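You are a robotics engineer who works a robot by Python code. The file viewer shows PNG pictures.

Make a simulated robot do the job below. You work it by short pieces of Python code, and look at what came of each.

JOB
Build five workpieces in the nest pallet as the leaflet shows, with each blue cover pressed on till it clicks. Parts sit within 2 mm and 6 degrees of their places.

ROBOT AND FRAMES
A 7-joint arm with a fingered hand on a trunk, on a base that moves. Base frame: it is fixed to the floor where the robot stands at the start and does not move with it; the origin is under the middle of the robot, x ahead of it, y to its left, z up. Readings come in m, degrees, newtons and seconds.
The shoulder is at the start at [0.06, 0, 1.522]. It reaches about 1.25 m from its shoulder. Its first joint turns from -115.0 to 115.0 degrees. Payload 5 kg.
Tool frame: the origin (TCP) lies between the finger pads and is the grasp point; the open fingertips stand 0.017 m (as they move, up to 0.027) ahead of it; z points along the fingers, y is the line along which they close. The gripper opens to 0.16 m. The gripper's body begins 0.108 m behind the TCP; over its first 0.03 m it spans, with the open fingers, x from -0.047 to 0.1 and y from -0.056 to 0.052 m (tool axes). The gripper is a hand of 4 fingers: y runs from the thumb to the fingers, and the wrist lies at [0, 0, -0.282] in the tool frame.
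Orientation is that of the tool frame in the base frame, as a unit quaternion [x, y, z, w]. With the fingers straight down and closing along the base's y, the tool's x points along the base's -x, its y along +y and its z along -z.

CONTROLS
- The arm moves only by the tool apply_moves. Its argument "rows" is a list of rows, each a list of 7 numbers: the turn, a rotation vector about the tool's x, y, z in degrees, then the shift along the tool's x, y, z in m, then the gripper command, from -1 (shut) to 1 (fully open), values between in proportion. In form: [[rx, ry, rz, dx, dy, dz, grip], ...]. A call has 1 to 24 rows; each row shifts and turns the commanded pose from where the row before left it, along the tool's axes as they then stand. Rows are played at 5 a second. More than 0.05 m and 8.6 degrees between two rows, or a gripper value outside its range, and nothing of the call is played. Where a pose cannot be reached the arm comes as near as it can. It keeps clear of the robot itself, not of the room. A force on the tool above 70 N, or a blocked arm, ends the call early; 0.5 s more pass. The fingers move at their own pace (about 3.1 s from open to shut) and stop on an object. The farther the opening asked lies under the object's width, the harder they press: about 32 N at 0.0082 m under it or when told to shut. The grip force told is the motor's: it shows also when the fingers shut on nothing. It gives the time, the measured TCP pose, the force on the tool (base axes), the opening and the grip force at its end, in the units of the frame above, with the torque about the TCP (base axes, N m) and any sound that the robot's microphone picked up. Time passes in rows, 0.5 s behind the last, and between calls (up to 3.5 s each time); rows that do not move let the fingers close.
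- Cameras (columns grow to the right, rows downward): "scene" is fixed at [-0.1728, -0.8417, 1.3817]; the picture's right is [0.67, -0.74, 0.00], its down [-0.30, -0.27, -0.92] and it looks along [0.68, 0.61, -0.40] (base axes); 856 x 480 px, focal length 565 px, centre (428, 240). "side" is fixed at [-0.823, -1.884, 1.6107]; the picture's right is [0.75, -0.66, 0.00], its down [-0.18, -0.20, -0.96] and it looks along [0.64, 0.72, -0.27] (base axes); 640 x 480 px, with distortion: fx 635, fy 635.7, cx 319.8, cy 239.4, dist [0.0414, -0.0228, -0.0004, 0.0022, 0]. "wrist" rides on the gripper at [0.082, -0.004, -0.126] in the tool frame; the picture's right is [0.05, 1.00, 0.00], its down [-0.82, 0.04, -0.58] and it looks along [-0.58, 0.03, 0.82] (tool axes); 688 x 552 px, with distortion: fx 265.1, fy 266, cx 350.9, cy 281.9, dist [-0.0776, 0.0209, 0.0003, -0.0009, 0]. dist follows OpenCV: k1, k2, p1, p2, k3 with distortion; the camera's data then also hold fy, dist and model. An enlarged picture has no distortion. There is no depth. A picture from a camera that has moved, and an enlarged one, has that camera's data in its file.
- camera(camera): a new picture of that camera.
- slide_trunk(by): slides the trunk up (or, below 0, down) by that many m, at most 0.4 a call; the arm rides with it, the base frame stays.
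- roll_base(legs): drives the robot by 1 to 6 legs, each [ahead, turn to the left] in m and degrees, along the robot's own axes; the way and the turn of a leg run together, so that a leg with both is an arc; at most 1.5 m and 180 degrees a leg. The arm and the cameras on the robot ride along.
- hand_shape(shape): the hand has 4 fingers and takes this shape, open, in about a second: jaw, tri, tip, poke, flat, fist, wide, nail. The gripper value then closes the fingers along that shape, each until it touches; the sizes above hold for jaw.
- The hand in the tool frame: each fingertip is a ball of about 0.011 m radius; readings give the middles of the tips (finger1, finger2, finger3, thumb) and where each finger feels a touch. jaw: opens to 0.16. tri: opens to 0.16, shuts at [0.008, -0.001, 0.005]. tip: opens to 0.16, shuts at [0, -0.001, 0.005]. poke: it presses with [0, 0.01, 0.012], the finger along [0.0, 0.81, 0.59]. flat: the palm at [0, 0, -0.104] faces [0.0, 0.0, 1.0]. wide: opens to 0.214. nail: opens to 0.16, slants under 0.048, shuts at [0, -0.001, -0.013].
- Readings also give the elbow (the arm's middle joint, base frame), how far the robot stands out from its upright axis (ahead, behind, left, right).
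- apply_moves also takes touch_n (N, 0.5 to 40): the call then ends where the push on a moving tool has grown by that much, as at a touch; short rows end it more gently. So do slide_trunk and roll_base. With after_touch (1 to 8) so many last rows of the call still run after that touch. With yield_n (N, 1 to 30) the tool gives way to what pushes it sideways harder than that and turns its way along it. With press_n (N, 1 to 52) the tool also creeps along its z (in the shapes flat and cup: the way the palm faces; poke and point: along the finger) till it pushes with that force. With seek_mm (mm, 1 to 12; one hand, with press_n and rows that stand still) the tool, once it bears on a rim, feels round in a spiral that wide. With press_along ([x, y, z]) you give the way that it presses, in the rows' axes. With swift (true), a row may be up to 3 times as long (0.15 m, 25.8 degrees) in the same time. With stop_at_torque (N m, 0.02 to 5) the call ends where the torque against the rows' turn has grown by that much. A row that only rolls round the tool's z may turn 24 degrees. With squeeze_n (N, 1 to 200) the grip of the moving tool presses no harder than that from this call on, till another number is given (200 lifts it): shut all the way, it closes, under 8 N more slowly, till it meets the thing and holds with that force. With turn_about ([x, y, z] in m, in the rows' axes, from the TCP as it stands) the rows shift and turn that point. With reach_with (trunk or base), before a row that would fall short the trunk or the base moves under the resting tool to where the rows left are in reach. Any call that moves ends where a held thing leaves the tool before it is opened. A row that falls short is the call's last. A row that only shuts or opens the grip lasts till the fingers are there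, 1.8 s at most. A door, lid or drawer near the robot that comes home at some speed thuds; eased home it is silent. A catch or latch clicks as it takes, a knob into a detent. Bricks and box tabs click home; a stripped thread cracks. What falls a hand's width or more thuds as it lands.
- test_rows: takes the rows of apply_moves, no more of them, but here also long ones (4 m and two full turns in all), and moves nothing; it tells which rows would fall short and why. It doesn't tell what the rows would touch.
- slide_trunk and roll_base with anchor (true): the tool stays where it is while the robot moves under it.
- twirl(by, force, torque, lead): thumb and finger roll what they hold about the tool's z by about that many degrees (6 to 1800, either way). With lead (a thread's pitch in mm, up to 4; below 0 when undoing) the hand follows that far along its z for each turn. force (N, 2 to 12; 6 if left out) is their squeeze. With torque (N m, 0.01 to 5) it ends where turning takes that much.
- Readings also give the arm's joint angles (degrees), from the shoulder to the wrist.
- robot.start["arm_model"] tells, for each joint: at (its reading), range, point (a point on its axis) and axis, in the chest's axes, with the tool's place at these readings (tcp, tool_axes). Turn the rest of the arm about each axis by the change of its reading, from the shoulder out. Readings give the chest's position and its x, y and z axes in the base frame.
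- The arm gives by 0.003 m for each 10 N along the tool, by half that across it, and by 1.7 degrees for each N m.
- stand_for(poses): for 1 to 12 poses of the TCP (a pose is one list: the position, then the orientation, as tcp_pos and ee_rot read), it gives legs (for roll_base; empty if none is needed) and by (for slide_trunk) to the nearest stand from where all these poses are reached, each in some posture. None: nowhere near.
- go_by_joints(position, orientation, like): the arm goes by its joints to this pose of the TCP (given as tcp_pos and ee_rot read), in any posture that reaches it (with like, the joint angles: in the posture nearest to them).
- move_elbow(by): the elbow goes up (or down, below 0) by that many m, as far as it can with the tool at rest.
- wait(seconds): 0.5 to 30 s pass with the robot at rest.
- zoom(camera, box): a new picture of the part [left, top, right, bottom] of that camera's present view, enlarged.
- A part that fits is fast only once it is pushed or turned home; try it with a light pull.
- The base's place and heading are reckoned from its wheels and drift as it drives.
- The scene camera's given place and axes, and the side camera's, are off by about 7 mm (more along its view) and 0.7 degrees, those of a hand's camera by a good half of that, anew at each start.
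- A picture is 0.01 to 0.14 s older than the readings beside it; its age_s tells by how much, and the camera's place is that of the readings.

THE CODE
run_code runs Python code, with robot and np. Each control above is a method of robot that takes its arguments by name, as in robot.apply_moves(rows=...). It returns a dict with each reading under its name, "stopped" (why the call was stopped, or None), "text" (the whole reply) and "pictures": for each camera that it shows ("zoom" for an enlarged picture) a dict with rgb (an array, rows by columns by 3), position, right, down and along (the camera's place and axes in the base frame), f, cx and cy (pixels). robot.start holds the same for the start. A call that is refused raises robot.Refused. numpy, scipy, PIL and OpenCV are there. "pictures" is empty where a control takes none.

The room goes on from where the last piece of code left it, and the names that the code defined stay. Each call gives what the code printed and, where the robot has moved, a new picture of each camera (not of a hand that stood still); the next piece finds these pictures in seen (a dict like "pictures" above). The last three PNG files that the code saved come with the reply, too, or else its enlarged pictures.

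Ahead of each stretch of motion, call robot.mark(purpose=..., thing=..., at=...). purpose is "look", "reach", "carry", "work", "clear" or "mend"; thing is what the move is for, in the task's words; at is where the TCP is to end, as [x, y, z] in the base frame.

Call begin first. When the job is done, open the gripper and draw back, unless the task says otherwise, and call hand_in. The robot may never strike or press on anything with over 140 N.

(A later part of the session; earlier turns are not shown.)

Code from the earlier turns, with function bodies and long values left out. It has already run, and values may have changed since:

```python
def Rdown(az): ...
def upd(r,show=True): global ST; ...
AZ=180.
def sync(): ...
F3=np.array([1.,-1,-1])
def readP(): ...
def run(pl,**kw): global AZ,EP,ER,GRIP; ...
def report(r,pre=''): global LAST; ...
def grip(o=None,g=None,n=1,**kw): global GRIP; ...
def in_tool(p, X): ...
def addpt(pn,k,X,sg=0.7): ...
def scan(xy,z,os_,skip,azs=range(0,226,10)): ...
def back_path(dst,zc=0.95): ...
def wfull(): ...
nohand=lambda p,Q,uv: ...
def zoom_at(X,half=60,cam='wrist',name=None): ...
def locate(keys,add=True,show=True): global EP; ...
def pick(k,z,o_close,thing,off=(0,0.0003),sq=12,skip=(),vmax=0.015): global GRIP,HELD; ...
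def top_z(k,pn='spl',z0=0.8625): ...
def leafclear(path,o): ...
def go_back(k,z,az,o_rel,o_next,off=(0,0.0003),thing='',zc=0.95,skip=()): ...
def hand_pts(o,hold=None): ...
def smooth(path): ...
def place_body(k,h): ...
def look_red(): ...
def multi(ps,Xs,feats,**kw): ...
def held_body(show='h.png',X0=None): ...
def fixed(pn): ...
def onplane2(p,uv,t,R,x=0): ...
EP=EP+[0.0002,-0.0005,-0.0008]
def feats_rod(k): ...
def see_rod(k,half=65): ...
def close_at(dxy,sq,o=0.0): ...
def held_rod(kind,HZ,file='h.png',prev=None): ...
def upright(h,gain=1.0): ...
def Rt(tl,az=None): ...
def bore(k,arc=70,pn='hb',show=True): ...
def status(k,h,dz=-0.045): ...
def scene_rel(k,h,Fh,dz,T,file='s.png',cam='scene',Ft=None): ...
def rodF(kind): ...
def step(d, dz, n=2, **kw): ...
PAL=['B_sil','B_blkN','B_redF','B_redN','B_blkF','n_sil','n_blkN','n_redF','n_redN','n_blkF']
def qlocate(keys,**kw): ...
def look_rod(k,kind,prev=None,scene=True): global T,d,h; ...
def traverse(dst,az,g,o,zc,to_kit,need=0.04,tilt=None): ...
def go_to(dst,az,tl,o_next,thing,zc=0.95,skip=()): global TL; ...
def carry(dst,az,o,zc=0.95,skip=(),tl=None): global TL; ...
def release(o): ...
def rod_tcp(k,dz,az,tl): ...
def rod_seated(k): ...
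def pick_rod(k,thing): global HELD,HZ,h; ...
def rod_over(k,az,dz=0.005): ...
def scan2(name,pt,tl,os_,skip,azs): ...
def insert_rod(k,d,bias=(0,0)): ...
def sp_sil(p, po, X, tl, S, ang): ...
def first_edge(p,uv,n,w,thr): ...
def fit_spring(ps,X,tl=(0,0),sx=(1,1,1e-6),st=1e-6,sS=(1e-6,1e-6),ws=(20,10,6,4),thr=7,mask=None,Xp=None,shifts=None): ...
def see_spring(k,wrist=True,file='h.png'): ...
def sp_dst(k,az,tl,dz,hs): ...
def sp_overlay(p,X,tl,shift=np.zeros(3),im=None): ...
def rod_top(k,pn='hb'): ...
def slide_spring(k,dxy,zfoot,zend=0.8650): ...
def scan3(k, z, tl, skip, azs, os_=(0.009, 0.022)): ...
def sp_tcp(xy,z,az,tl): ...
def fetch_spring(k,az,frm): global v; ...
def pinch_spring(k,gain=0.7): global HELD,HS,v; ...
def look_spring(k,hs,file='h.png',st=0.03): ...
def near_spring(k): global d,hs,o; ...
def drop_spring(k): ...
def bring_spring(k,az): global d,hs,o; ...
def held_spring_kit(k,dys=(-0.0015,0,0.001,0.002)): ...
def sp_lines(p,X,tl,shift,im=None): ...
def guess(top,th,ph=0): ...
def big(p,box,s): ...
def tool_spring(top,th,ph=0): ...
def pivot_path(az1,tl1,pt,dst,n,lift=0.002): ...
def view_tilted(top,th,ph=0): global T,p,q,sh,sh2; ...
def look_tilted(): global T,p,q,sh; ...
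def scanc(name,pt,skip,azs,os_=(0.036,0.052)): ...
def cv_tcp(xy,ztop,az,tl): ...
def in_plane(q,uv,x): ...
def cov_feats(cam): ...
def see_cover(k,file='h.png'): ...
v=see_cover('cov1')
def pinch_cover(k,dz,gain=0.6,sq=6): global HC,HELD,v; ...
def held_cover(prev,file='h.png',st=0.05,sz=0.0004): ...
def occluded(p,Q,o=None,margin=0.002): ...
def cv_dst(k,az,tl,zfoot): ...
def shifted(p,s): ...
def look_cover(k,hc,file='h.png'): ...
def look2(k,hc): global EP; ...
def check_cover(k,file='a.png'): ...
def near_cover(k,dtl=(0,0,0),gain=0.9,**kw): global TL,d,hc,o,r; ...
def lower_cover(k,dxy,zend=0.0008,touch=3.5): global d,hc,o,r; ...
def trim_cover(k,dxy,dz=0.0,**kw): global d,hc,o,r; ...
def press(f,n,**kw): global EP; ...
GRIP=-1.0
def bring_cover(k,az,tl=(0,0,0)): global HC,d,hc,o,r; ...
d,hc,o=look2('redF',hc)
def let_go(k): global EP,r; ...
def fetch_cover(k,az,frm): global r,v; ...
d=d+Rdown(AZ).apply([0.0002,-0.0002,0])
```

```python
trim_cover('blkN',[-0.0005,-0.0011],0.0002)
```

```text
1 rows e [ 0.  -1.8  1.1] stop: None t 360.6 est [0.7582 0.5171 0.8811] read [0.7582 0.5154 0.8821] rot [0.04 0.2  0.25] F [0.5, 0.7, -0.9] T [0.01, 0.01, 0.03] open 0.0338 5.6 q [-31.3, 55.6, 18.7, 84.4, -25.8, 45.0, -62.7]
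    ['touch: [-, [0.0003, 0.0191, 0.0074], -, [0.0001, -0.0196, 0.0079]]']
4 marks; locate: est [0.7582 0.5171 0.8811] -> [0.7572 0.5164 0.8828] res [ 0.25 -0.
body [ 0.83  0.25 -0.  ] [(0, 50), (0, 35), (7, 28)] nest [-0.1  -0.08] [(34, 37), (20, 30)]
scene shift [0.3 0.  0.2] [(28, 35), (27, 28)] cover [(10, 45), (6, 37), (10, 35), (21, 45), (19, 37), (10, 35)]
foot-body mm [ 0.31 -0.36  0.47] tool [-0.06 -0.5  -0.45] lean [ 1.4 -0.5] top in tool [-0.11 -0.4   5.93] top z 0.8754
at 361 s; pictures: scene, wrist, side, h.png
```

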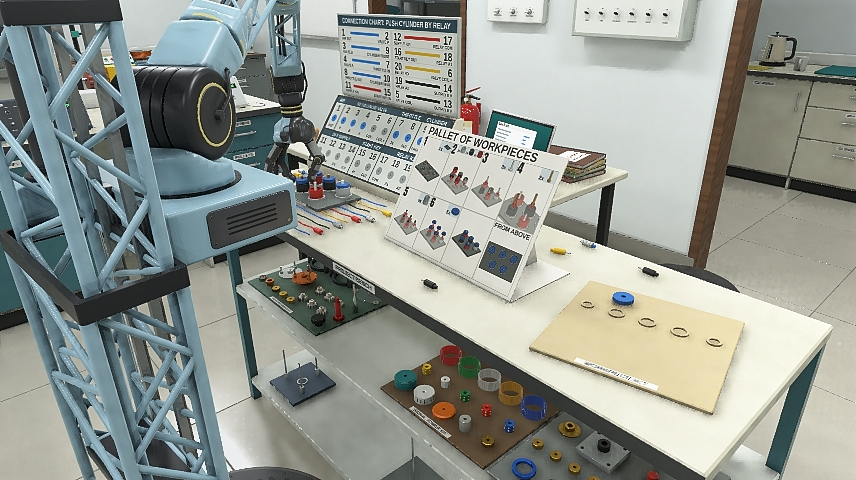

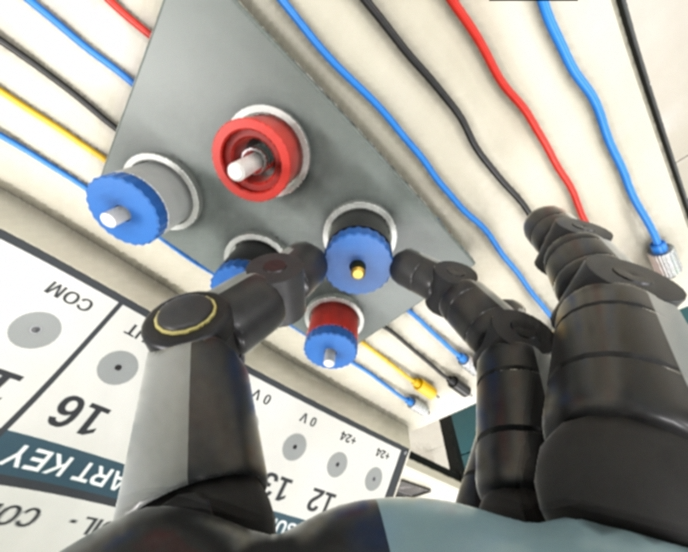

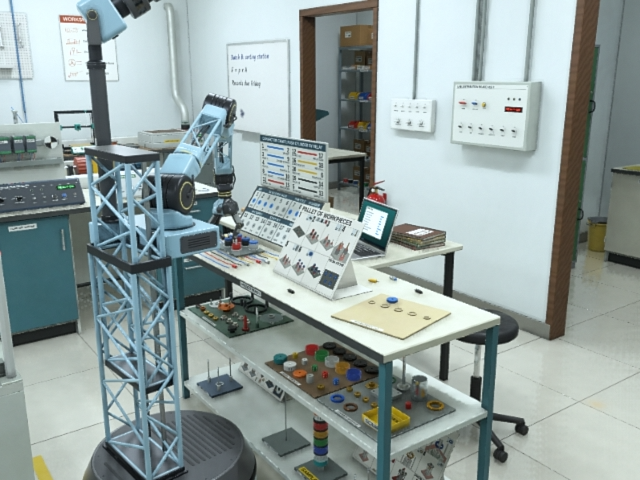

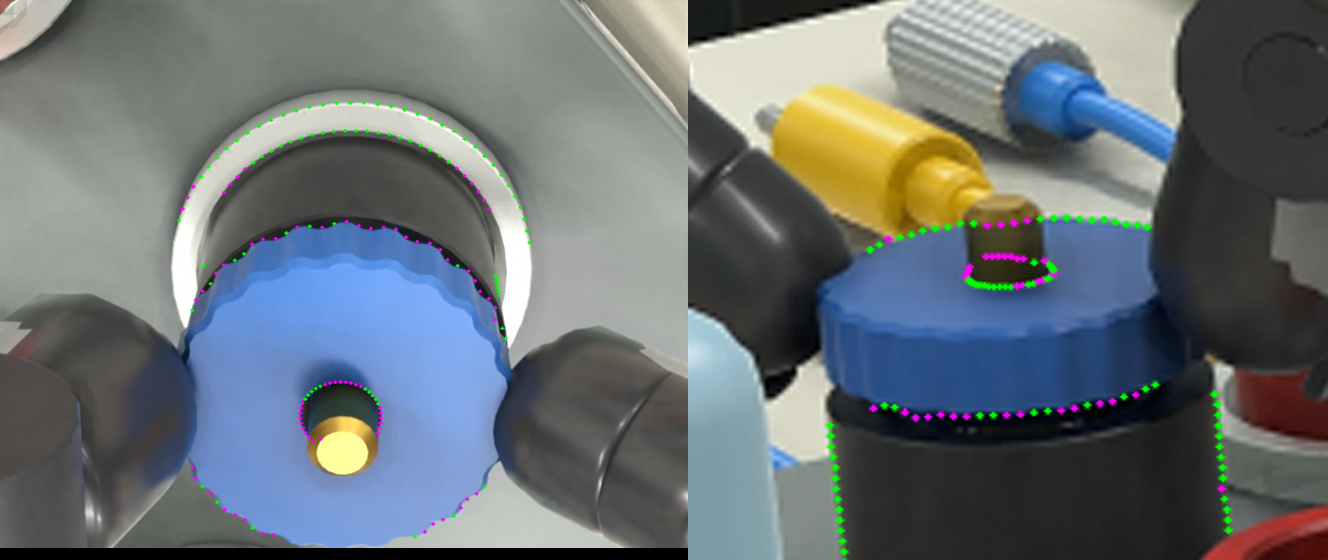

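```python
def press(f,n,first=(0,0,0),**kw):
    global EP
    z0=readP()[2];rows=[[0,0,0]+[float(x) for x in first]+[GRIP]]+[[0,0,0,0,0,0,GRIP]]*(n-1)
    r=robot.apply_moves(rows=rows,press_n=f,**kw);upd(r,False);sync();EP=np.r_[EP[:2],readP()[2]]
    print([l for l in r['text'].split('\n') if l.split(':')[0] in('time','tcp_pos','wrist_force','mean force','wrist_torque','opening','grip_force','touch','heard','stopped')],r['stopped']);print('sank',round((z0-readP()[2])*1000,1));return r
robot.mark(purpose='work',thing='blue cover',at=np.r_[EP[:2],0.8775].tolist())
r=press(7,5,(-0.0005,0,0))
qlocate(PAL);d,hc,o=look2('blkN',hc)
```

```text
['time: 362.0', 'tcp_pos: [0.7575, 0.5148, 0.8775]', 'wrist_force: [-1.6, -0.3, 7.7]', 'mean force: [-0.69, -0.15, 4.27]', 'wrist_torque: [0.03, 0.01, -0.02]', 'opening: 0.034', 'grip_force: 5.7', 'touch: [-, [-0.0002, 0.0189, 0.0058], -, [-0.0006, -0.0202, 0.0067]]', 'heard: snap'] None
sank 4.4
5 marks; locate: est [0.7579 0.5168 0.8778] -> [0.7578 0.5167 0.8781] res [ 0.22 -0.
body [ 0.43  0.06 -0.  ] [(11, 50), (0, 35), (5, 28)] nest [-0.06 -0.05] [(35, 37), (20, 30)]
scene shift [ 0.4 -0.1  0.2] [(27, 35), (26, 28)] cover [(16, 45), (7, 37), (13, 35), (26, 45), (15, 37), (14, 35)]
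foot-body mm [ 0.45  0.09 -2.75] tool [-0.42 -0.04  2.75] lean [ 1.3 -0.5] top in tool [-0.64 -0.07  6.  ] top z 0.8721
at 362 s; pictures: scene, wrist, side, h.png
```

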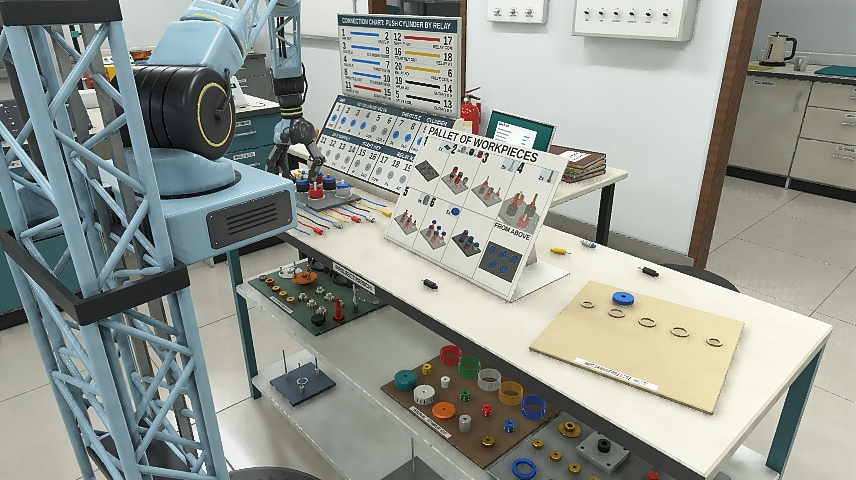

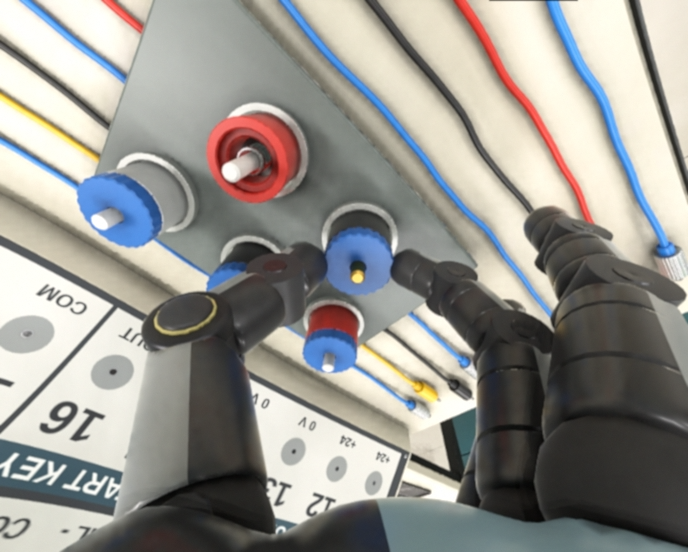

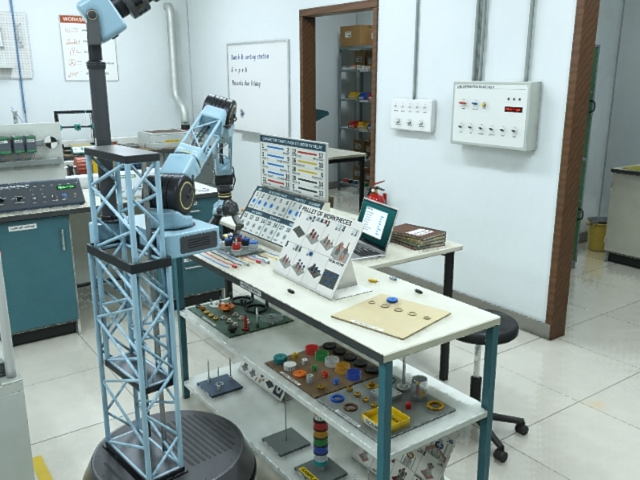

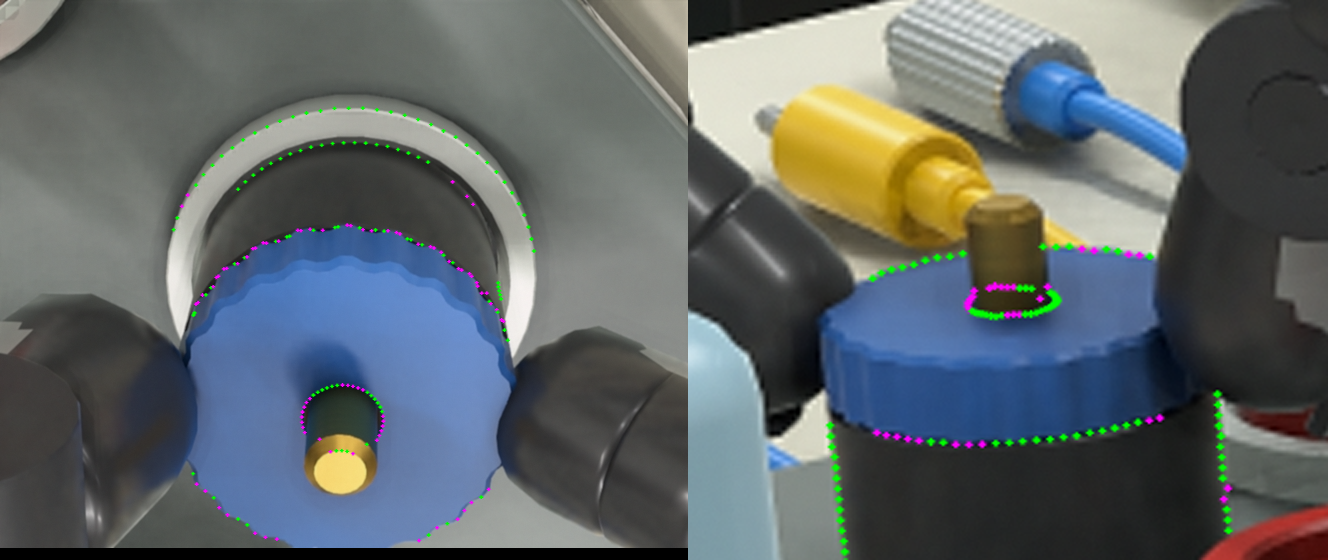

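```python
let_go('blkN')
fetch_cover('cov4',192,'blkN')
```

```text
2 rows e [ 0.4 -0.2 -3.1] stop: None t 363.5 est [0.7578 0.5167 0.8804] read [0.7582 0.5165 0.8775] rot [-0.08  0.07  0.17] F [1.0, 0.4, 0.4] T [0.01, 0.01, 0.0] open 0.0484 0.1 q [-31.4, 56.1, 18.6, 84.1, -25.9, 44.8, -62.6]
blkN X [758.72 516.72 872.38] tilt [ 1.2 -0.9] dr [ 0.    0.02 -0.01 -0.06 -0.02] sd [0.23 0.33 0.13] [0.2 0.2] [(30, 35), (29, 35), (27, 28), (26, 28), (23, 28)]
path 1.262 via [0.66, 0.13] [0.62, -0.52] (0.18, 0.82) fixture clearance 0.0133
clearance (np.float64(13.3), 'leaflet')
24 rows swift e [ 0.4 -1.3  0.8] stop: None t 368.8 est [ 0.7786 -0.4792  0.8684] read [ 0.7787 -0.4792  0.8685] rot [ 0.03 -0.13  0.32] F [-0.3, -0.7, -0.1] T [0.01, 0.02, -0.01] open 0.0484 0.1 q [45.4, 54.9, 9.1, 85.8, -10.9, 40.5, -133.5]
1 marks; locate: est [ 0.7786 -0.4792  0.8684] -> [ 0.7788 -0.4791  0.8685] res [-0.
cov4 X [ 776.33 -478.95  840.7 ] tilt [ 0. -0.] dr [0.02 0.06 0.11] sd [0.03 0.03 0.  ] [0. 0.] [(43, 45), (8, 37), (7, 35)]
  top in tool [ 2.44  0.37 27.83]
  vs map [-0.1 -0. ]
6 rows e [-2.5  0.   0.4] stop: None t 370.3 est [ 0.7763 -0.4789  0.8467] read [ 0.7742 -0.4789  0.847 ] rot [ 0.24 -0.13  0.32] F [0.6, -0.9, 4.1] T [-0.15, 0.0, -0.02] open 0.0485 0.1 q [45.5, 56.3, 8.9, 86.2, -11.3, 38.6, -133.4]
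    ['touch: [-, -, -, [0.0017, -0.0418, 0.0192]]']
1 marks; locate: est [ 0.7763 -0.4789  0.8467] -> [ 0.7745 -0.4791  0.846 ] res [0.0
cov4 X [ 776.37 -478.94  840.7 ] tilt [-0.  0.] dr [-0.04 -0.1  -0.04] sd [0.03 0.03 0.  ] [0. 0.] [(43, 45), (7, 37), (7, 35)]
  top in tool [-1.87 -0.29  5.28]
[[0.0301, 0.1224, -0.0132], [0.0003, 0.0354, 0.006], [-0.0305, 0.1238, -0.0134], [-0.0002, -0.0376, 0.0047]]
at 370 s; pictures: scene, wrist, side, a.png, h.png
```

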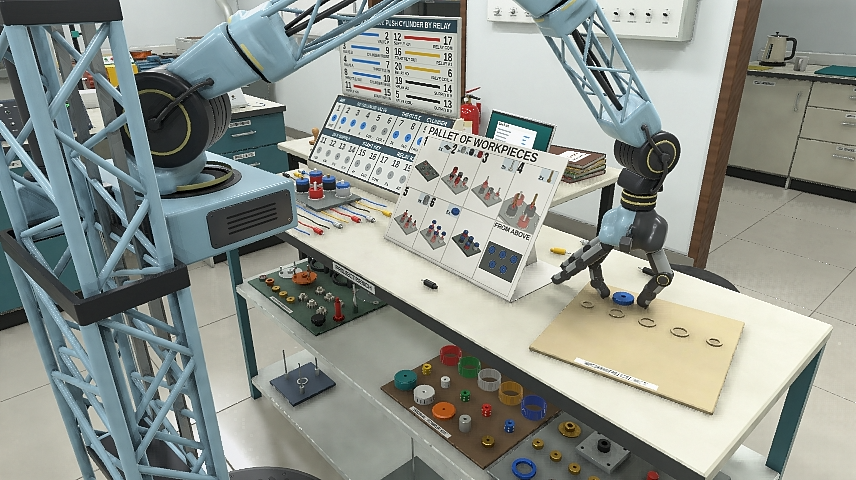

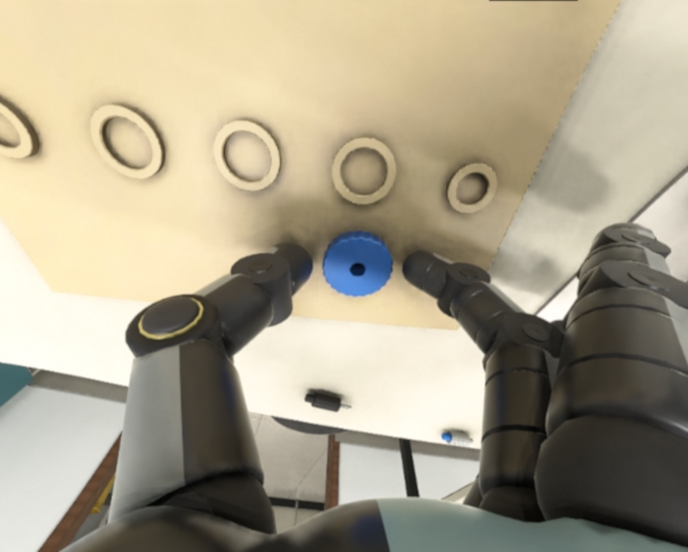

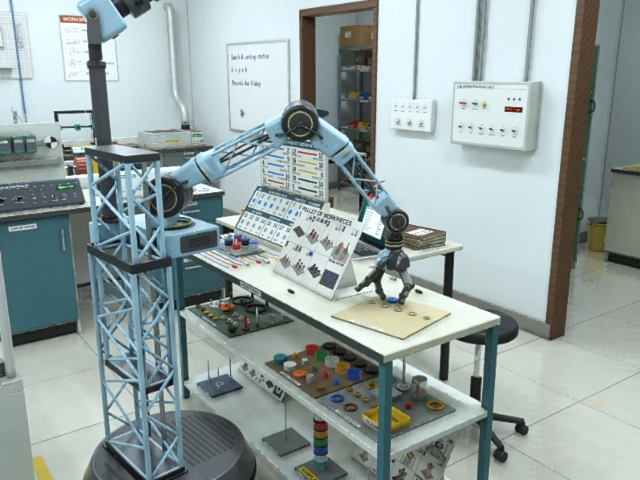

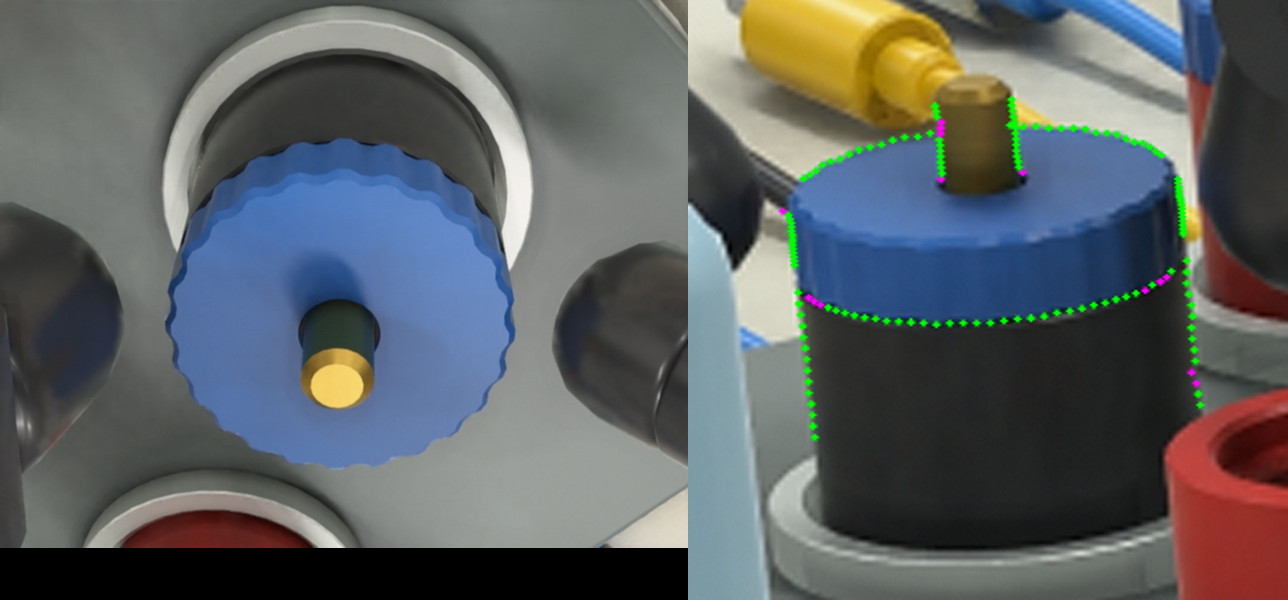

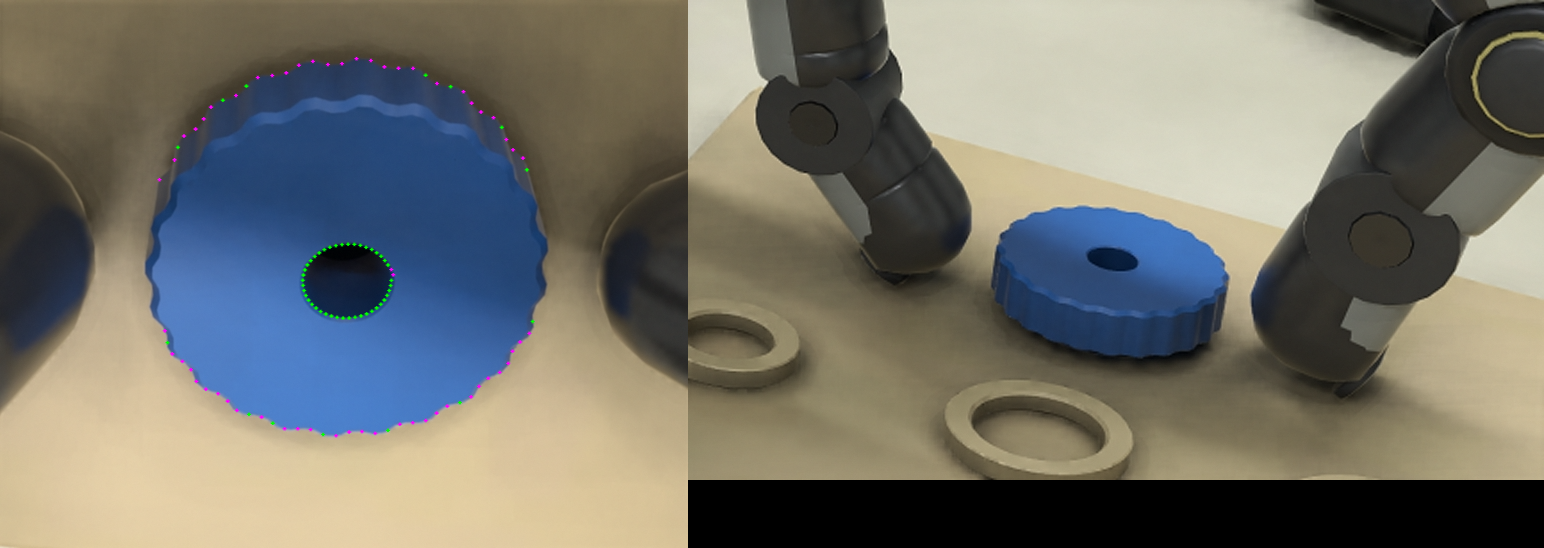

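```python
v=v+[-0.0003,0,0]
pinch_cover('cov4',-0.0009,0.85,sq=6)
HC=held_cover(dict(X=np.r_[(v*F3)[:2],-0.006],tl=np.array([0.009,0])),st=0.002,file=None)
```

```text
trim [2.18 0.21 0.9 ]
2 rows e [-1.2 -0.7  0.3] stop: None t 371.6 est [ 0.7766 -0.4789  0.8469] read [ 0.7754 -0.4796  0.8472] rot [ 0.22 -0.05  0.25] F [-0.2, -1.1, 1.3] T [-0.07, -0.03, -0.01] open 0.0348 5.8 q [45.4, 56.4, 8.9, 85.9, -11.3, 38.7, -133.2]
    ['touch: [-, [-0.0009, 0.0191, 0.007], -, [0.0014, -0.0252, 0.0099]]']
    tips [[0.0297, 0.1133, -0.0047], [0.0004, 0.0263, 0.0056], [-0.0298, 0.1166, -0.0087], [0.0, -0.0316, 0.0039]]
cov4 X [ 776.98 -479.82  840.7 ] tilt [0. 0.] dr [-0.   -0.04  0.06] sd [0.03 0.03 0.  ] [0. 0.] [(42, 45), (5, 37), (5, 35)]
  top in tool [-0.21 -1.01  6.2 ]
held X [-0.12  1.05 -5.98] tilt [ 0.5 -0. ] dr [-0.01 -0.04  0.05] sd [0.18 0.03 0.29] [0.1 0.1] [(41, 45), (5, 37), (6, 35)]
   hole px [327.9 301.5]
at 372 s; pictures: scene, wrist, side, h.png
```

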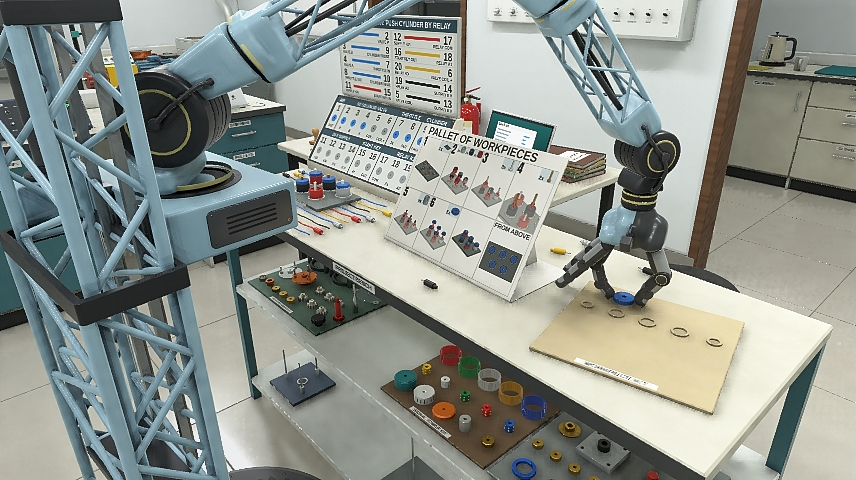

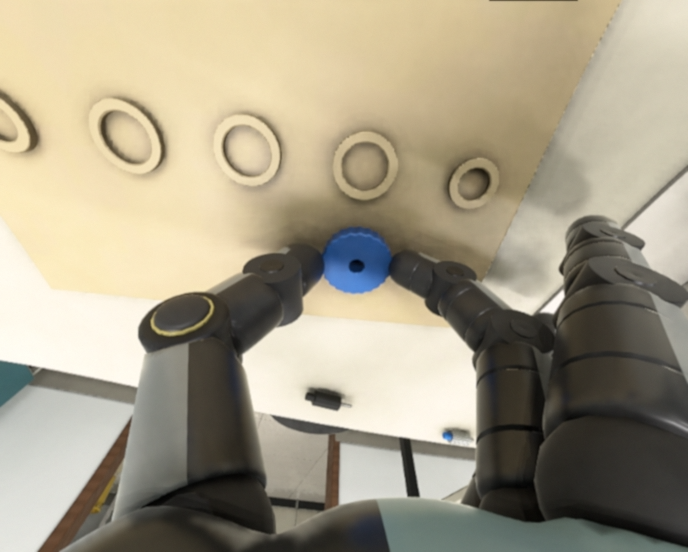

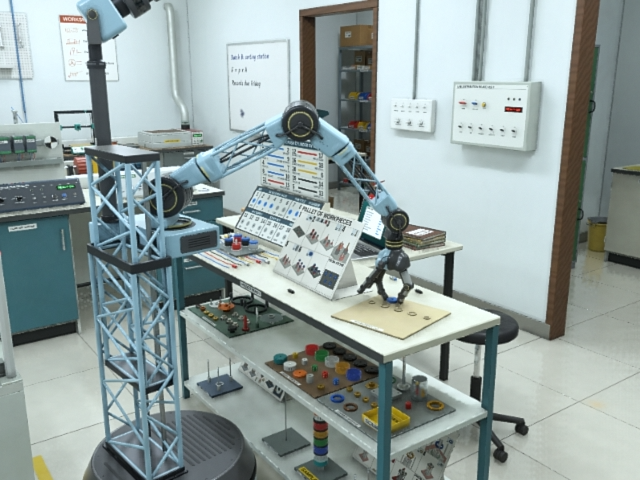

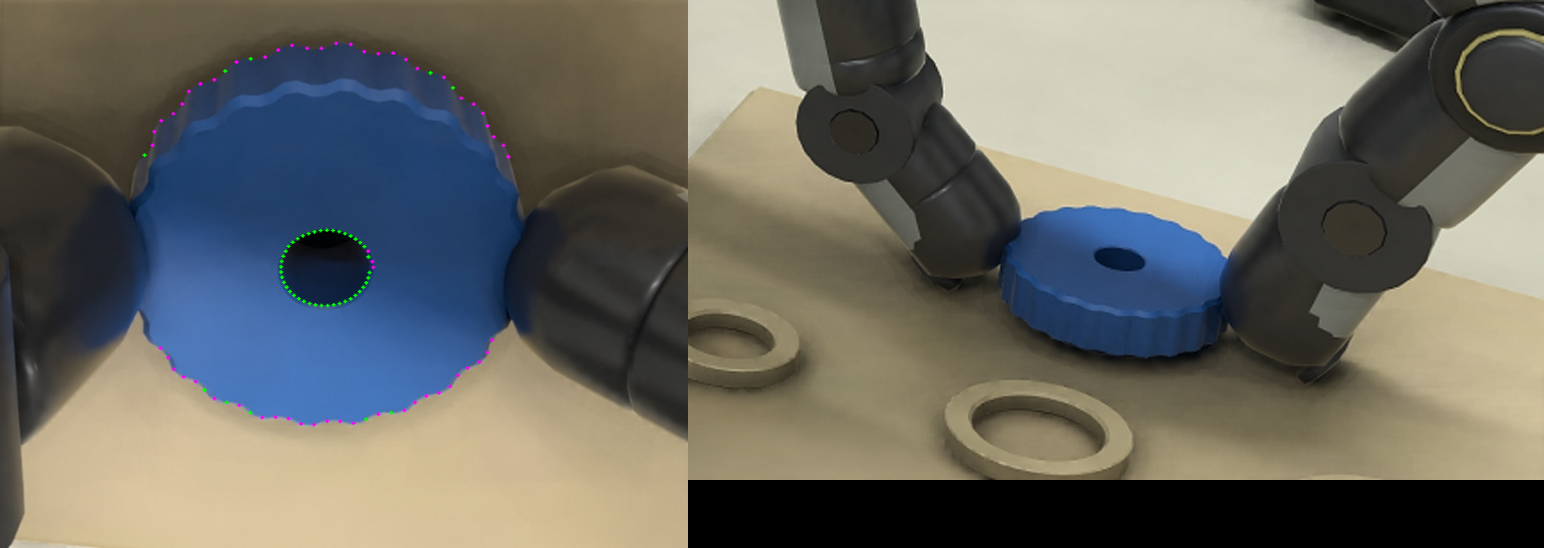

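```python
bring_cover('redN',220,(0.5,0,0))
```

```text
path 1.18 via [0.62, -0.52] [0.66, 0.13] (0.18, 0.82) fixture clearance 0.0348
clearance (np.float64(18.9), 'hold_br1')
24 rows swift e [ 2.8  0.2 -3.2] stop: None t 376.9 est [0.7498 0.4411 0.9064] read [0.7499 0.4411 0.9063] rot [ 0.17 -0.04  0.38] F [-0.3, 0.0, 0.0] T [0.04, 0.0, -0.01] open 0.0343 6.6 q [-26.9, 48.7, 16.5, 95.1, -20.8, 39.3, -75.2]
    ['touch: [-, [-0.0012, 0.0192, 0.0079], -, [0.0014, -0.0206, 0.0065]]']
    tips [[0.0306, 0.1002, 0.0029], [0.0004, 0.0263, 0.0056], [-0.0302, 0.1001, 0.003], [0.0, -0.0316, 0.0039]]
3 marks; locate: est [0.7498 0.4411 0.9064] -> [0.7504 0.4421 0.907 ] res [ 0.04  0.
held X [-0.32  0.85 -5.61] tilt [ 1.4 -0.2] dr [ 0.19 -0.06  0.03] sd [0.19 0.04 0.31] [0.3 0.4] [(21, 45), (5, 37), (5, 35)]
   hole px [330.1 305.7]
body [ 0.45 -0.14 -0.  ] [(48, 50), (31, 35), (25, 28)] nest [-0.09 -0.21] [(36, 37), (19, 30)]
scene shift [-0.3  0.  -0.1] [(6, 35), (26, 28), (27, 42), (30, 30)] cover [(24, 45), (8, 37), (9, 35), (33, 45), (0, 37), (11, 35)]
foot-body mm [ 2.6   0.41 25.63] tool [ -2.26  -1.58 -25.62] lean [1.4 1.8] top in tool [-0.4  -0.88  6.01] top z 0.9005
at 377 s; pictures: scene, wrist, side, h.png
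```

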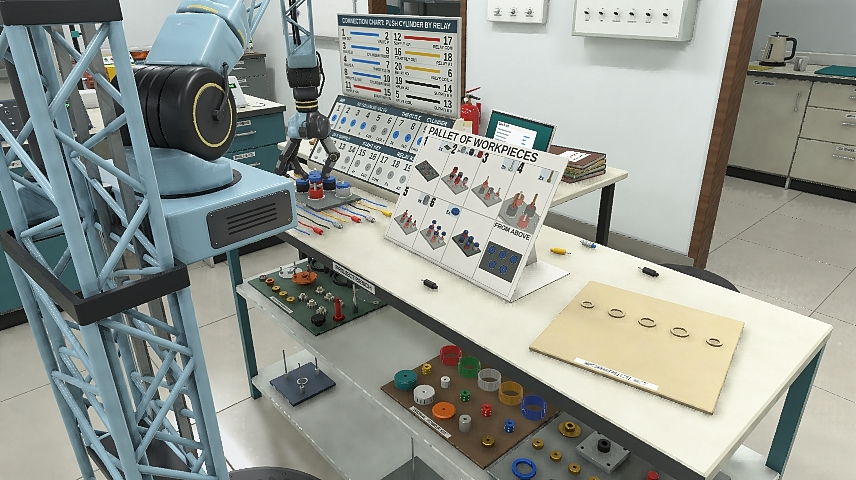

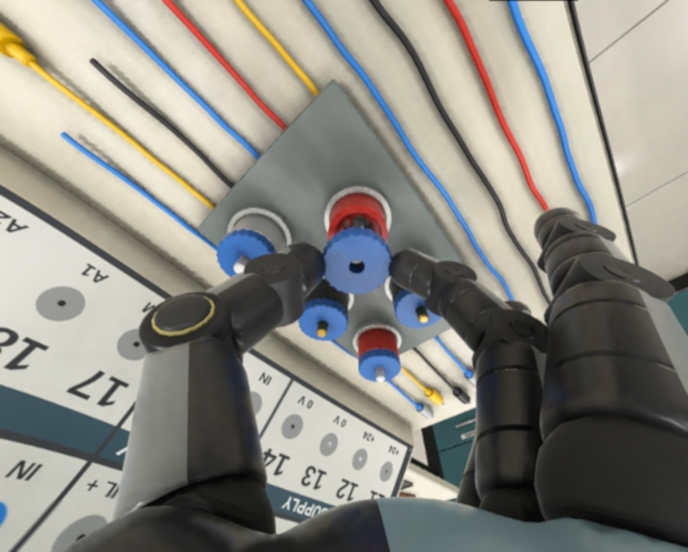

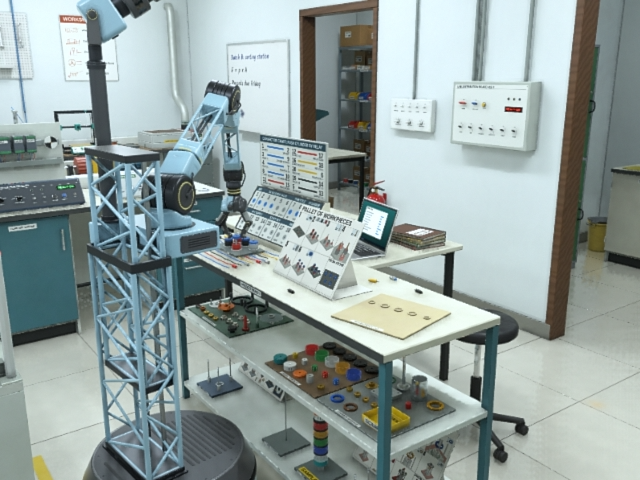

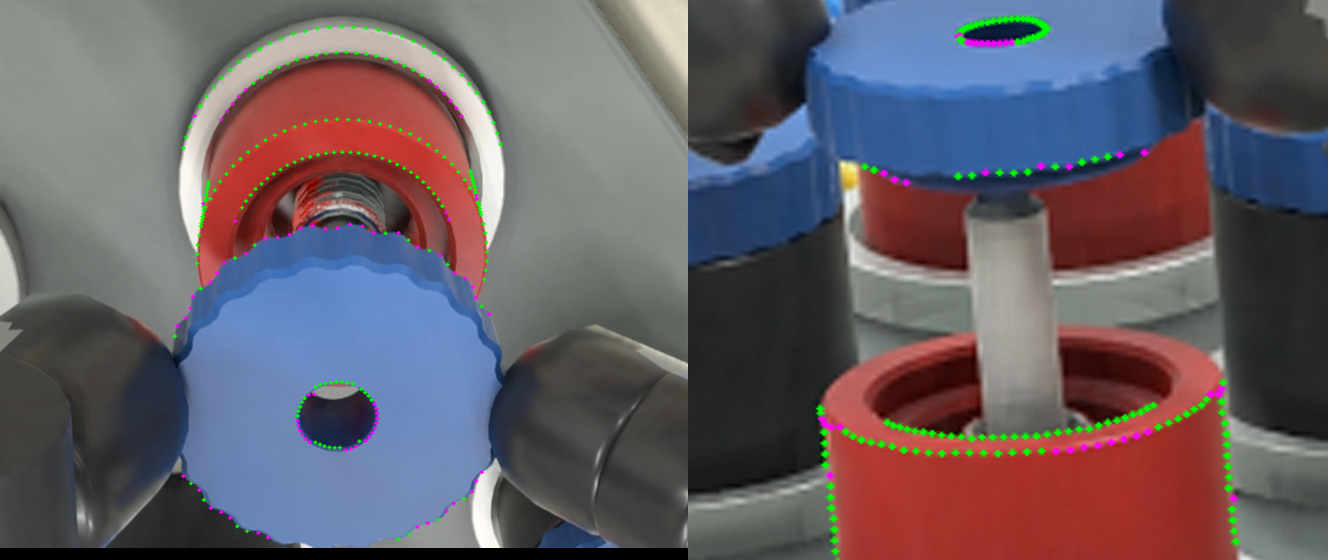

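```python
d=d+Rdown(AZ).apply([0.0003,-0.0002,0])
near_cover('redN',(-1.7,0,0))
```

```text
3 rows e [-0.7 -0.1  1.5] stop: None t 377.9 est [0.7486 0.4418 0.9022] read [0.7479 0.4417 0.9035] rot [0.34 0.05 0.21] F [-0.2, 0.7, 0.3] T [-0.04, 0.06, 0.02] open 0.0343 5.6 q [-25.5, 49.0, 17.7, 95.3, -20.0, 38.9, -76.5]
    ['touch: [-, [-0.0003, 0.0198, 0.0079], -, [0.0014, -0.0209, 0.0076]]']
3 marks; locate: est [0.7486 0.4418 0.9022] -> [0.7484 0.4423 0.9042] res [ 0.18  0.
body [ 0.55 -0.09 -0.  ] [(43, 50), (27, 35), (24, 28)] nest [ 0.02 -0.19] [(34, 37), (20, 30)]
scene shift [-0.5 -0.1 -0.2] [(11, 35), (26, 28), (28, 42), (30, 30)] cover [(28, 45), (8, 37), (8, 35), (32, 45), (2, 37), (11, 35)]
foot-body mm [ 0.11  0.8  22.71] tool [ -0.6    1.01 -22.69] lean [0.7 0. ] top in tool [-0.35 -0.9   5.97] top z 0.8976
at 378 s; pictures: scene, wrist, side, h.png
```

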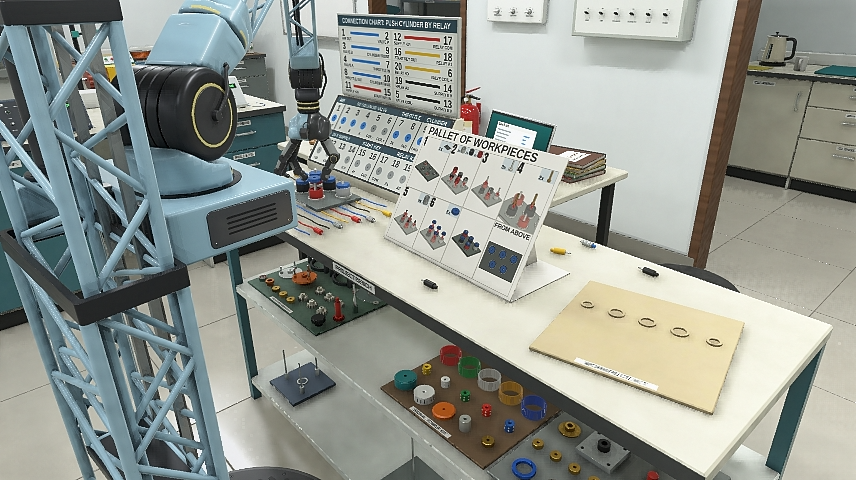

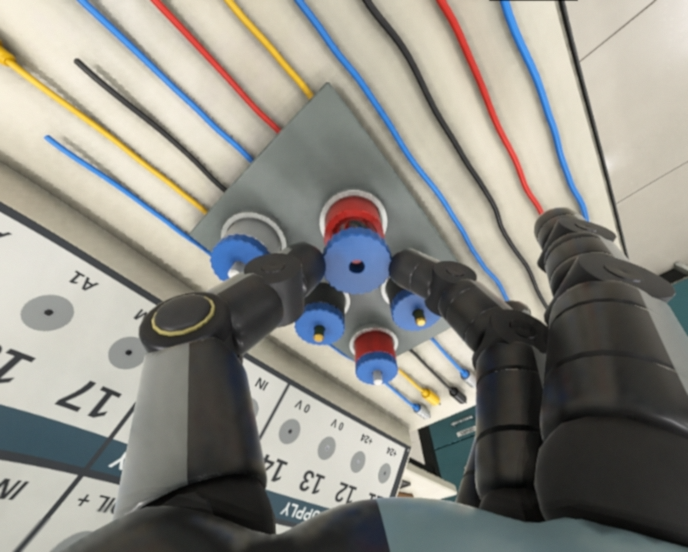

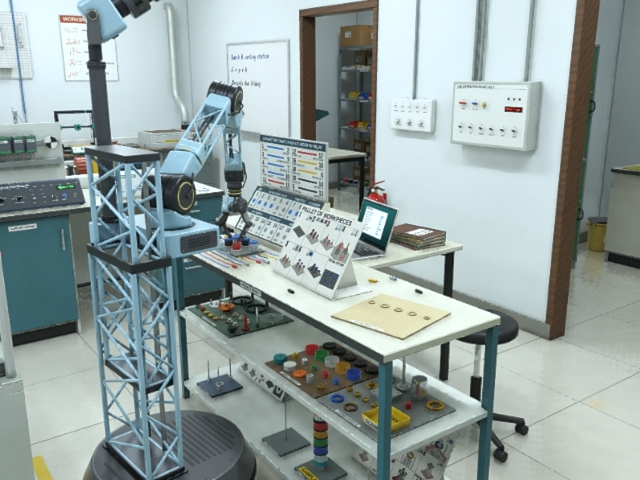

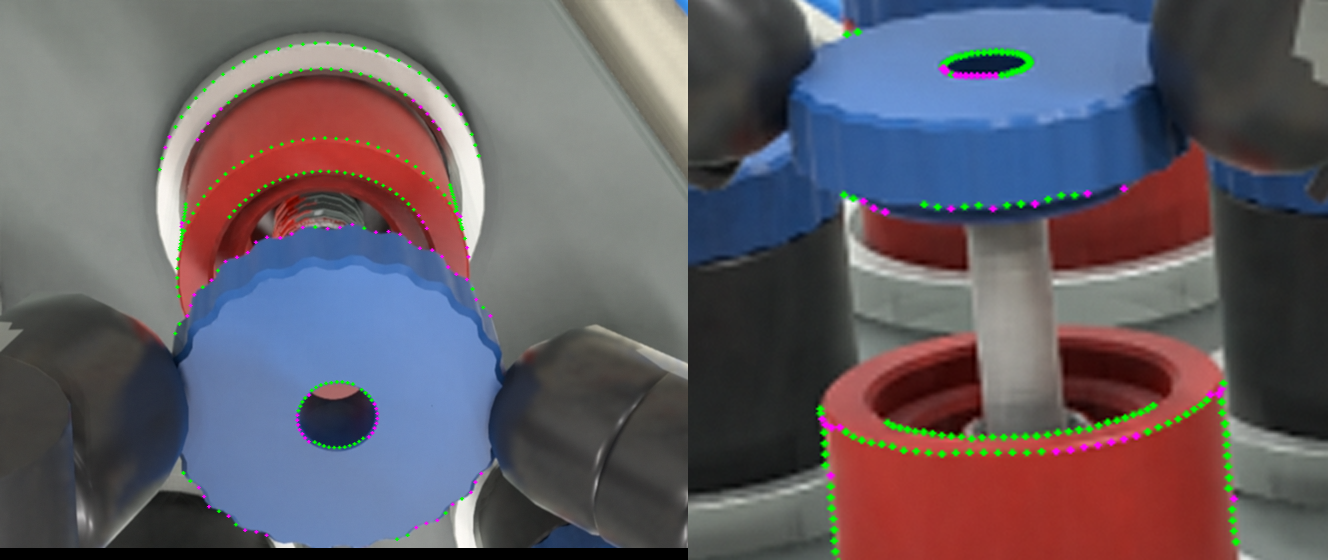

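```python
lower_cover('redN',[0.0,0.0001],0.0010)
```

```text
8 rows e [-0.6 -1.8  0.4] stop: None t 379.7 est [0.7486 0.4421 0.8819] read [0.748  0.4405 0.8823] rot [0.23 0.03 0.35] F [-1.3, -0.8, 0.2] T [-0.02, 0.02, 0.02] open 0.0343 6.3 q [-25.8, 50.7, 17.2, 95.2, -20.6, 37.2, -76.1]
    ['touch: [-, [-0.0008, 0.0185, 0.0077], -, [0.0006, -0.0213, 0.0067]]']
2 marks; locate: est [0.7486 0.4421 0.8819] -> [0.748  0.4415 0.8821] res [ 0.01 -0.
body [ 0.86  0.51 -0.  ] [(0, 50), (0, 35), (7, 28)] nest [0.07 0.14] [(33, 37), (20, 30)]
scene shift [ 0.1 -0.2  0.2] [(29, 35), (27, 28)] cover [(9, 45), (6, 37), (8, 35), (19, 45), (15, 37), (17, 35)]
foot-body mm [0.14 0.01 0.73] tool [-0.11 -0.06 -0.73] lean [ 1.7 -0.3] top in tool [-0.36 -0.81  5.99] top z 0.8756
at 380 s; pictures: scene, wrist, side, h.png
```

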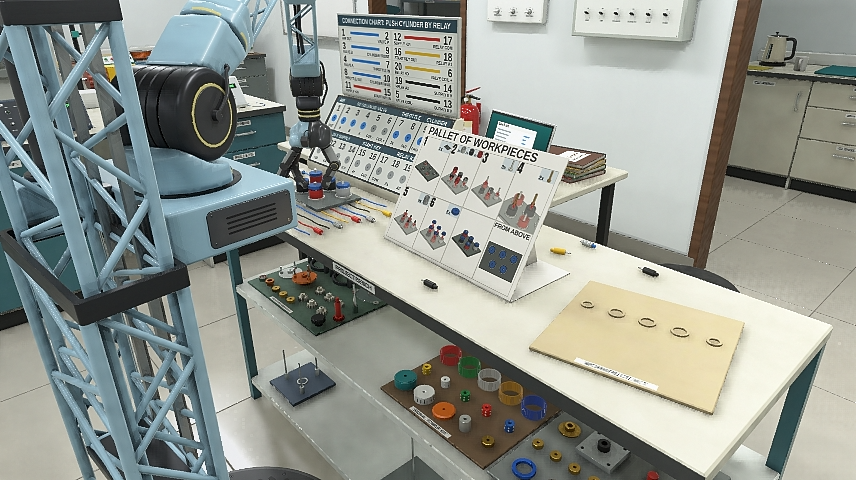

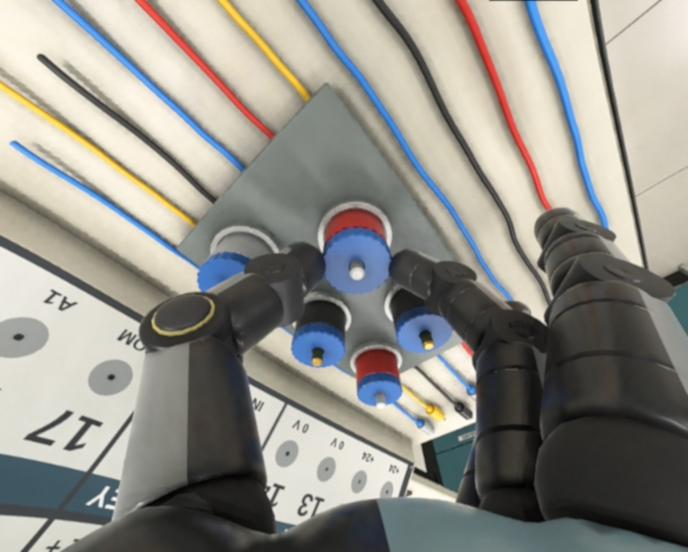

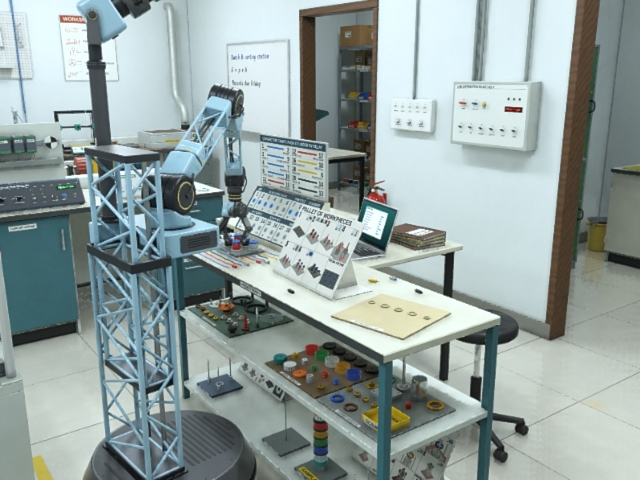

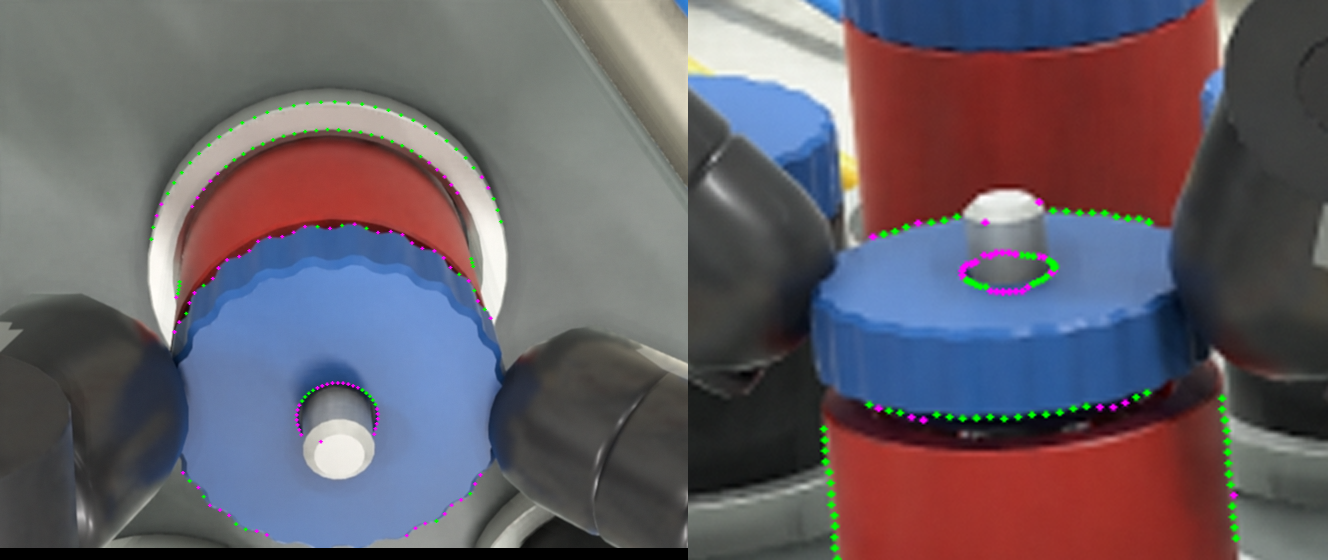

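```python
robot.mark(purpose='work',thing='blue cover',at=np.r_[EP[:2],0.8775].tolist())
r=press(7,5,(-0.0007,-0.0002,0))
qlocate(PAL);d,hc,o=look2('redN',hc)
```

```text
['time: 380.9', 'tcp_pos: [0.7476, 0.4405, 0.8775]', 'wrist_force: [-0.5, -0.7, 5.9]', 'mean force: [-0.13, -0.8, 4.0]', 'wrist_torque: [-0.01, 0.01, -0.01]', 'opening: 0.0344', 'grip_force: 5.9', 'touch: [-, [-0.0016, 0.0192, 0.0067], -, [0.0002, -0.0215, 0.0062]]', 'heard: snap'] None
sank 4.3
3 marks; locate: est [0.7482 0.4416 0.878 ] -> [0.7483 0.4411 0.878 ] res [-0.04 -0.
body [0.6  0.11 0.  ] [(18, 50), (0, 35), (4, 28)] nest [ 0.04 -0.27] [(31, 37), (18, 30)]
scene shift [0.  0.3 0.2] [(31, 35), (23, 28)] cover [(21, 45), (4, 37), (15, 35), (21, 45), (15, 37), (23, 35)]
foot-body mm [ 0.65  0.39 -2.9 ] tool [-0.75 -0.17  2.9 ] lean [ 1.8 -0.1] top in tool [-0.86 -0.57  5.99] top z 0.8720
at 381 s; pictures: scene, wrist, side, h.png
```

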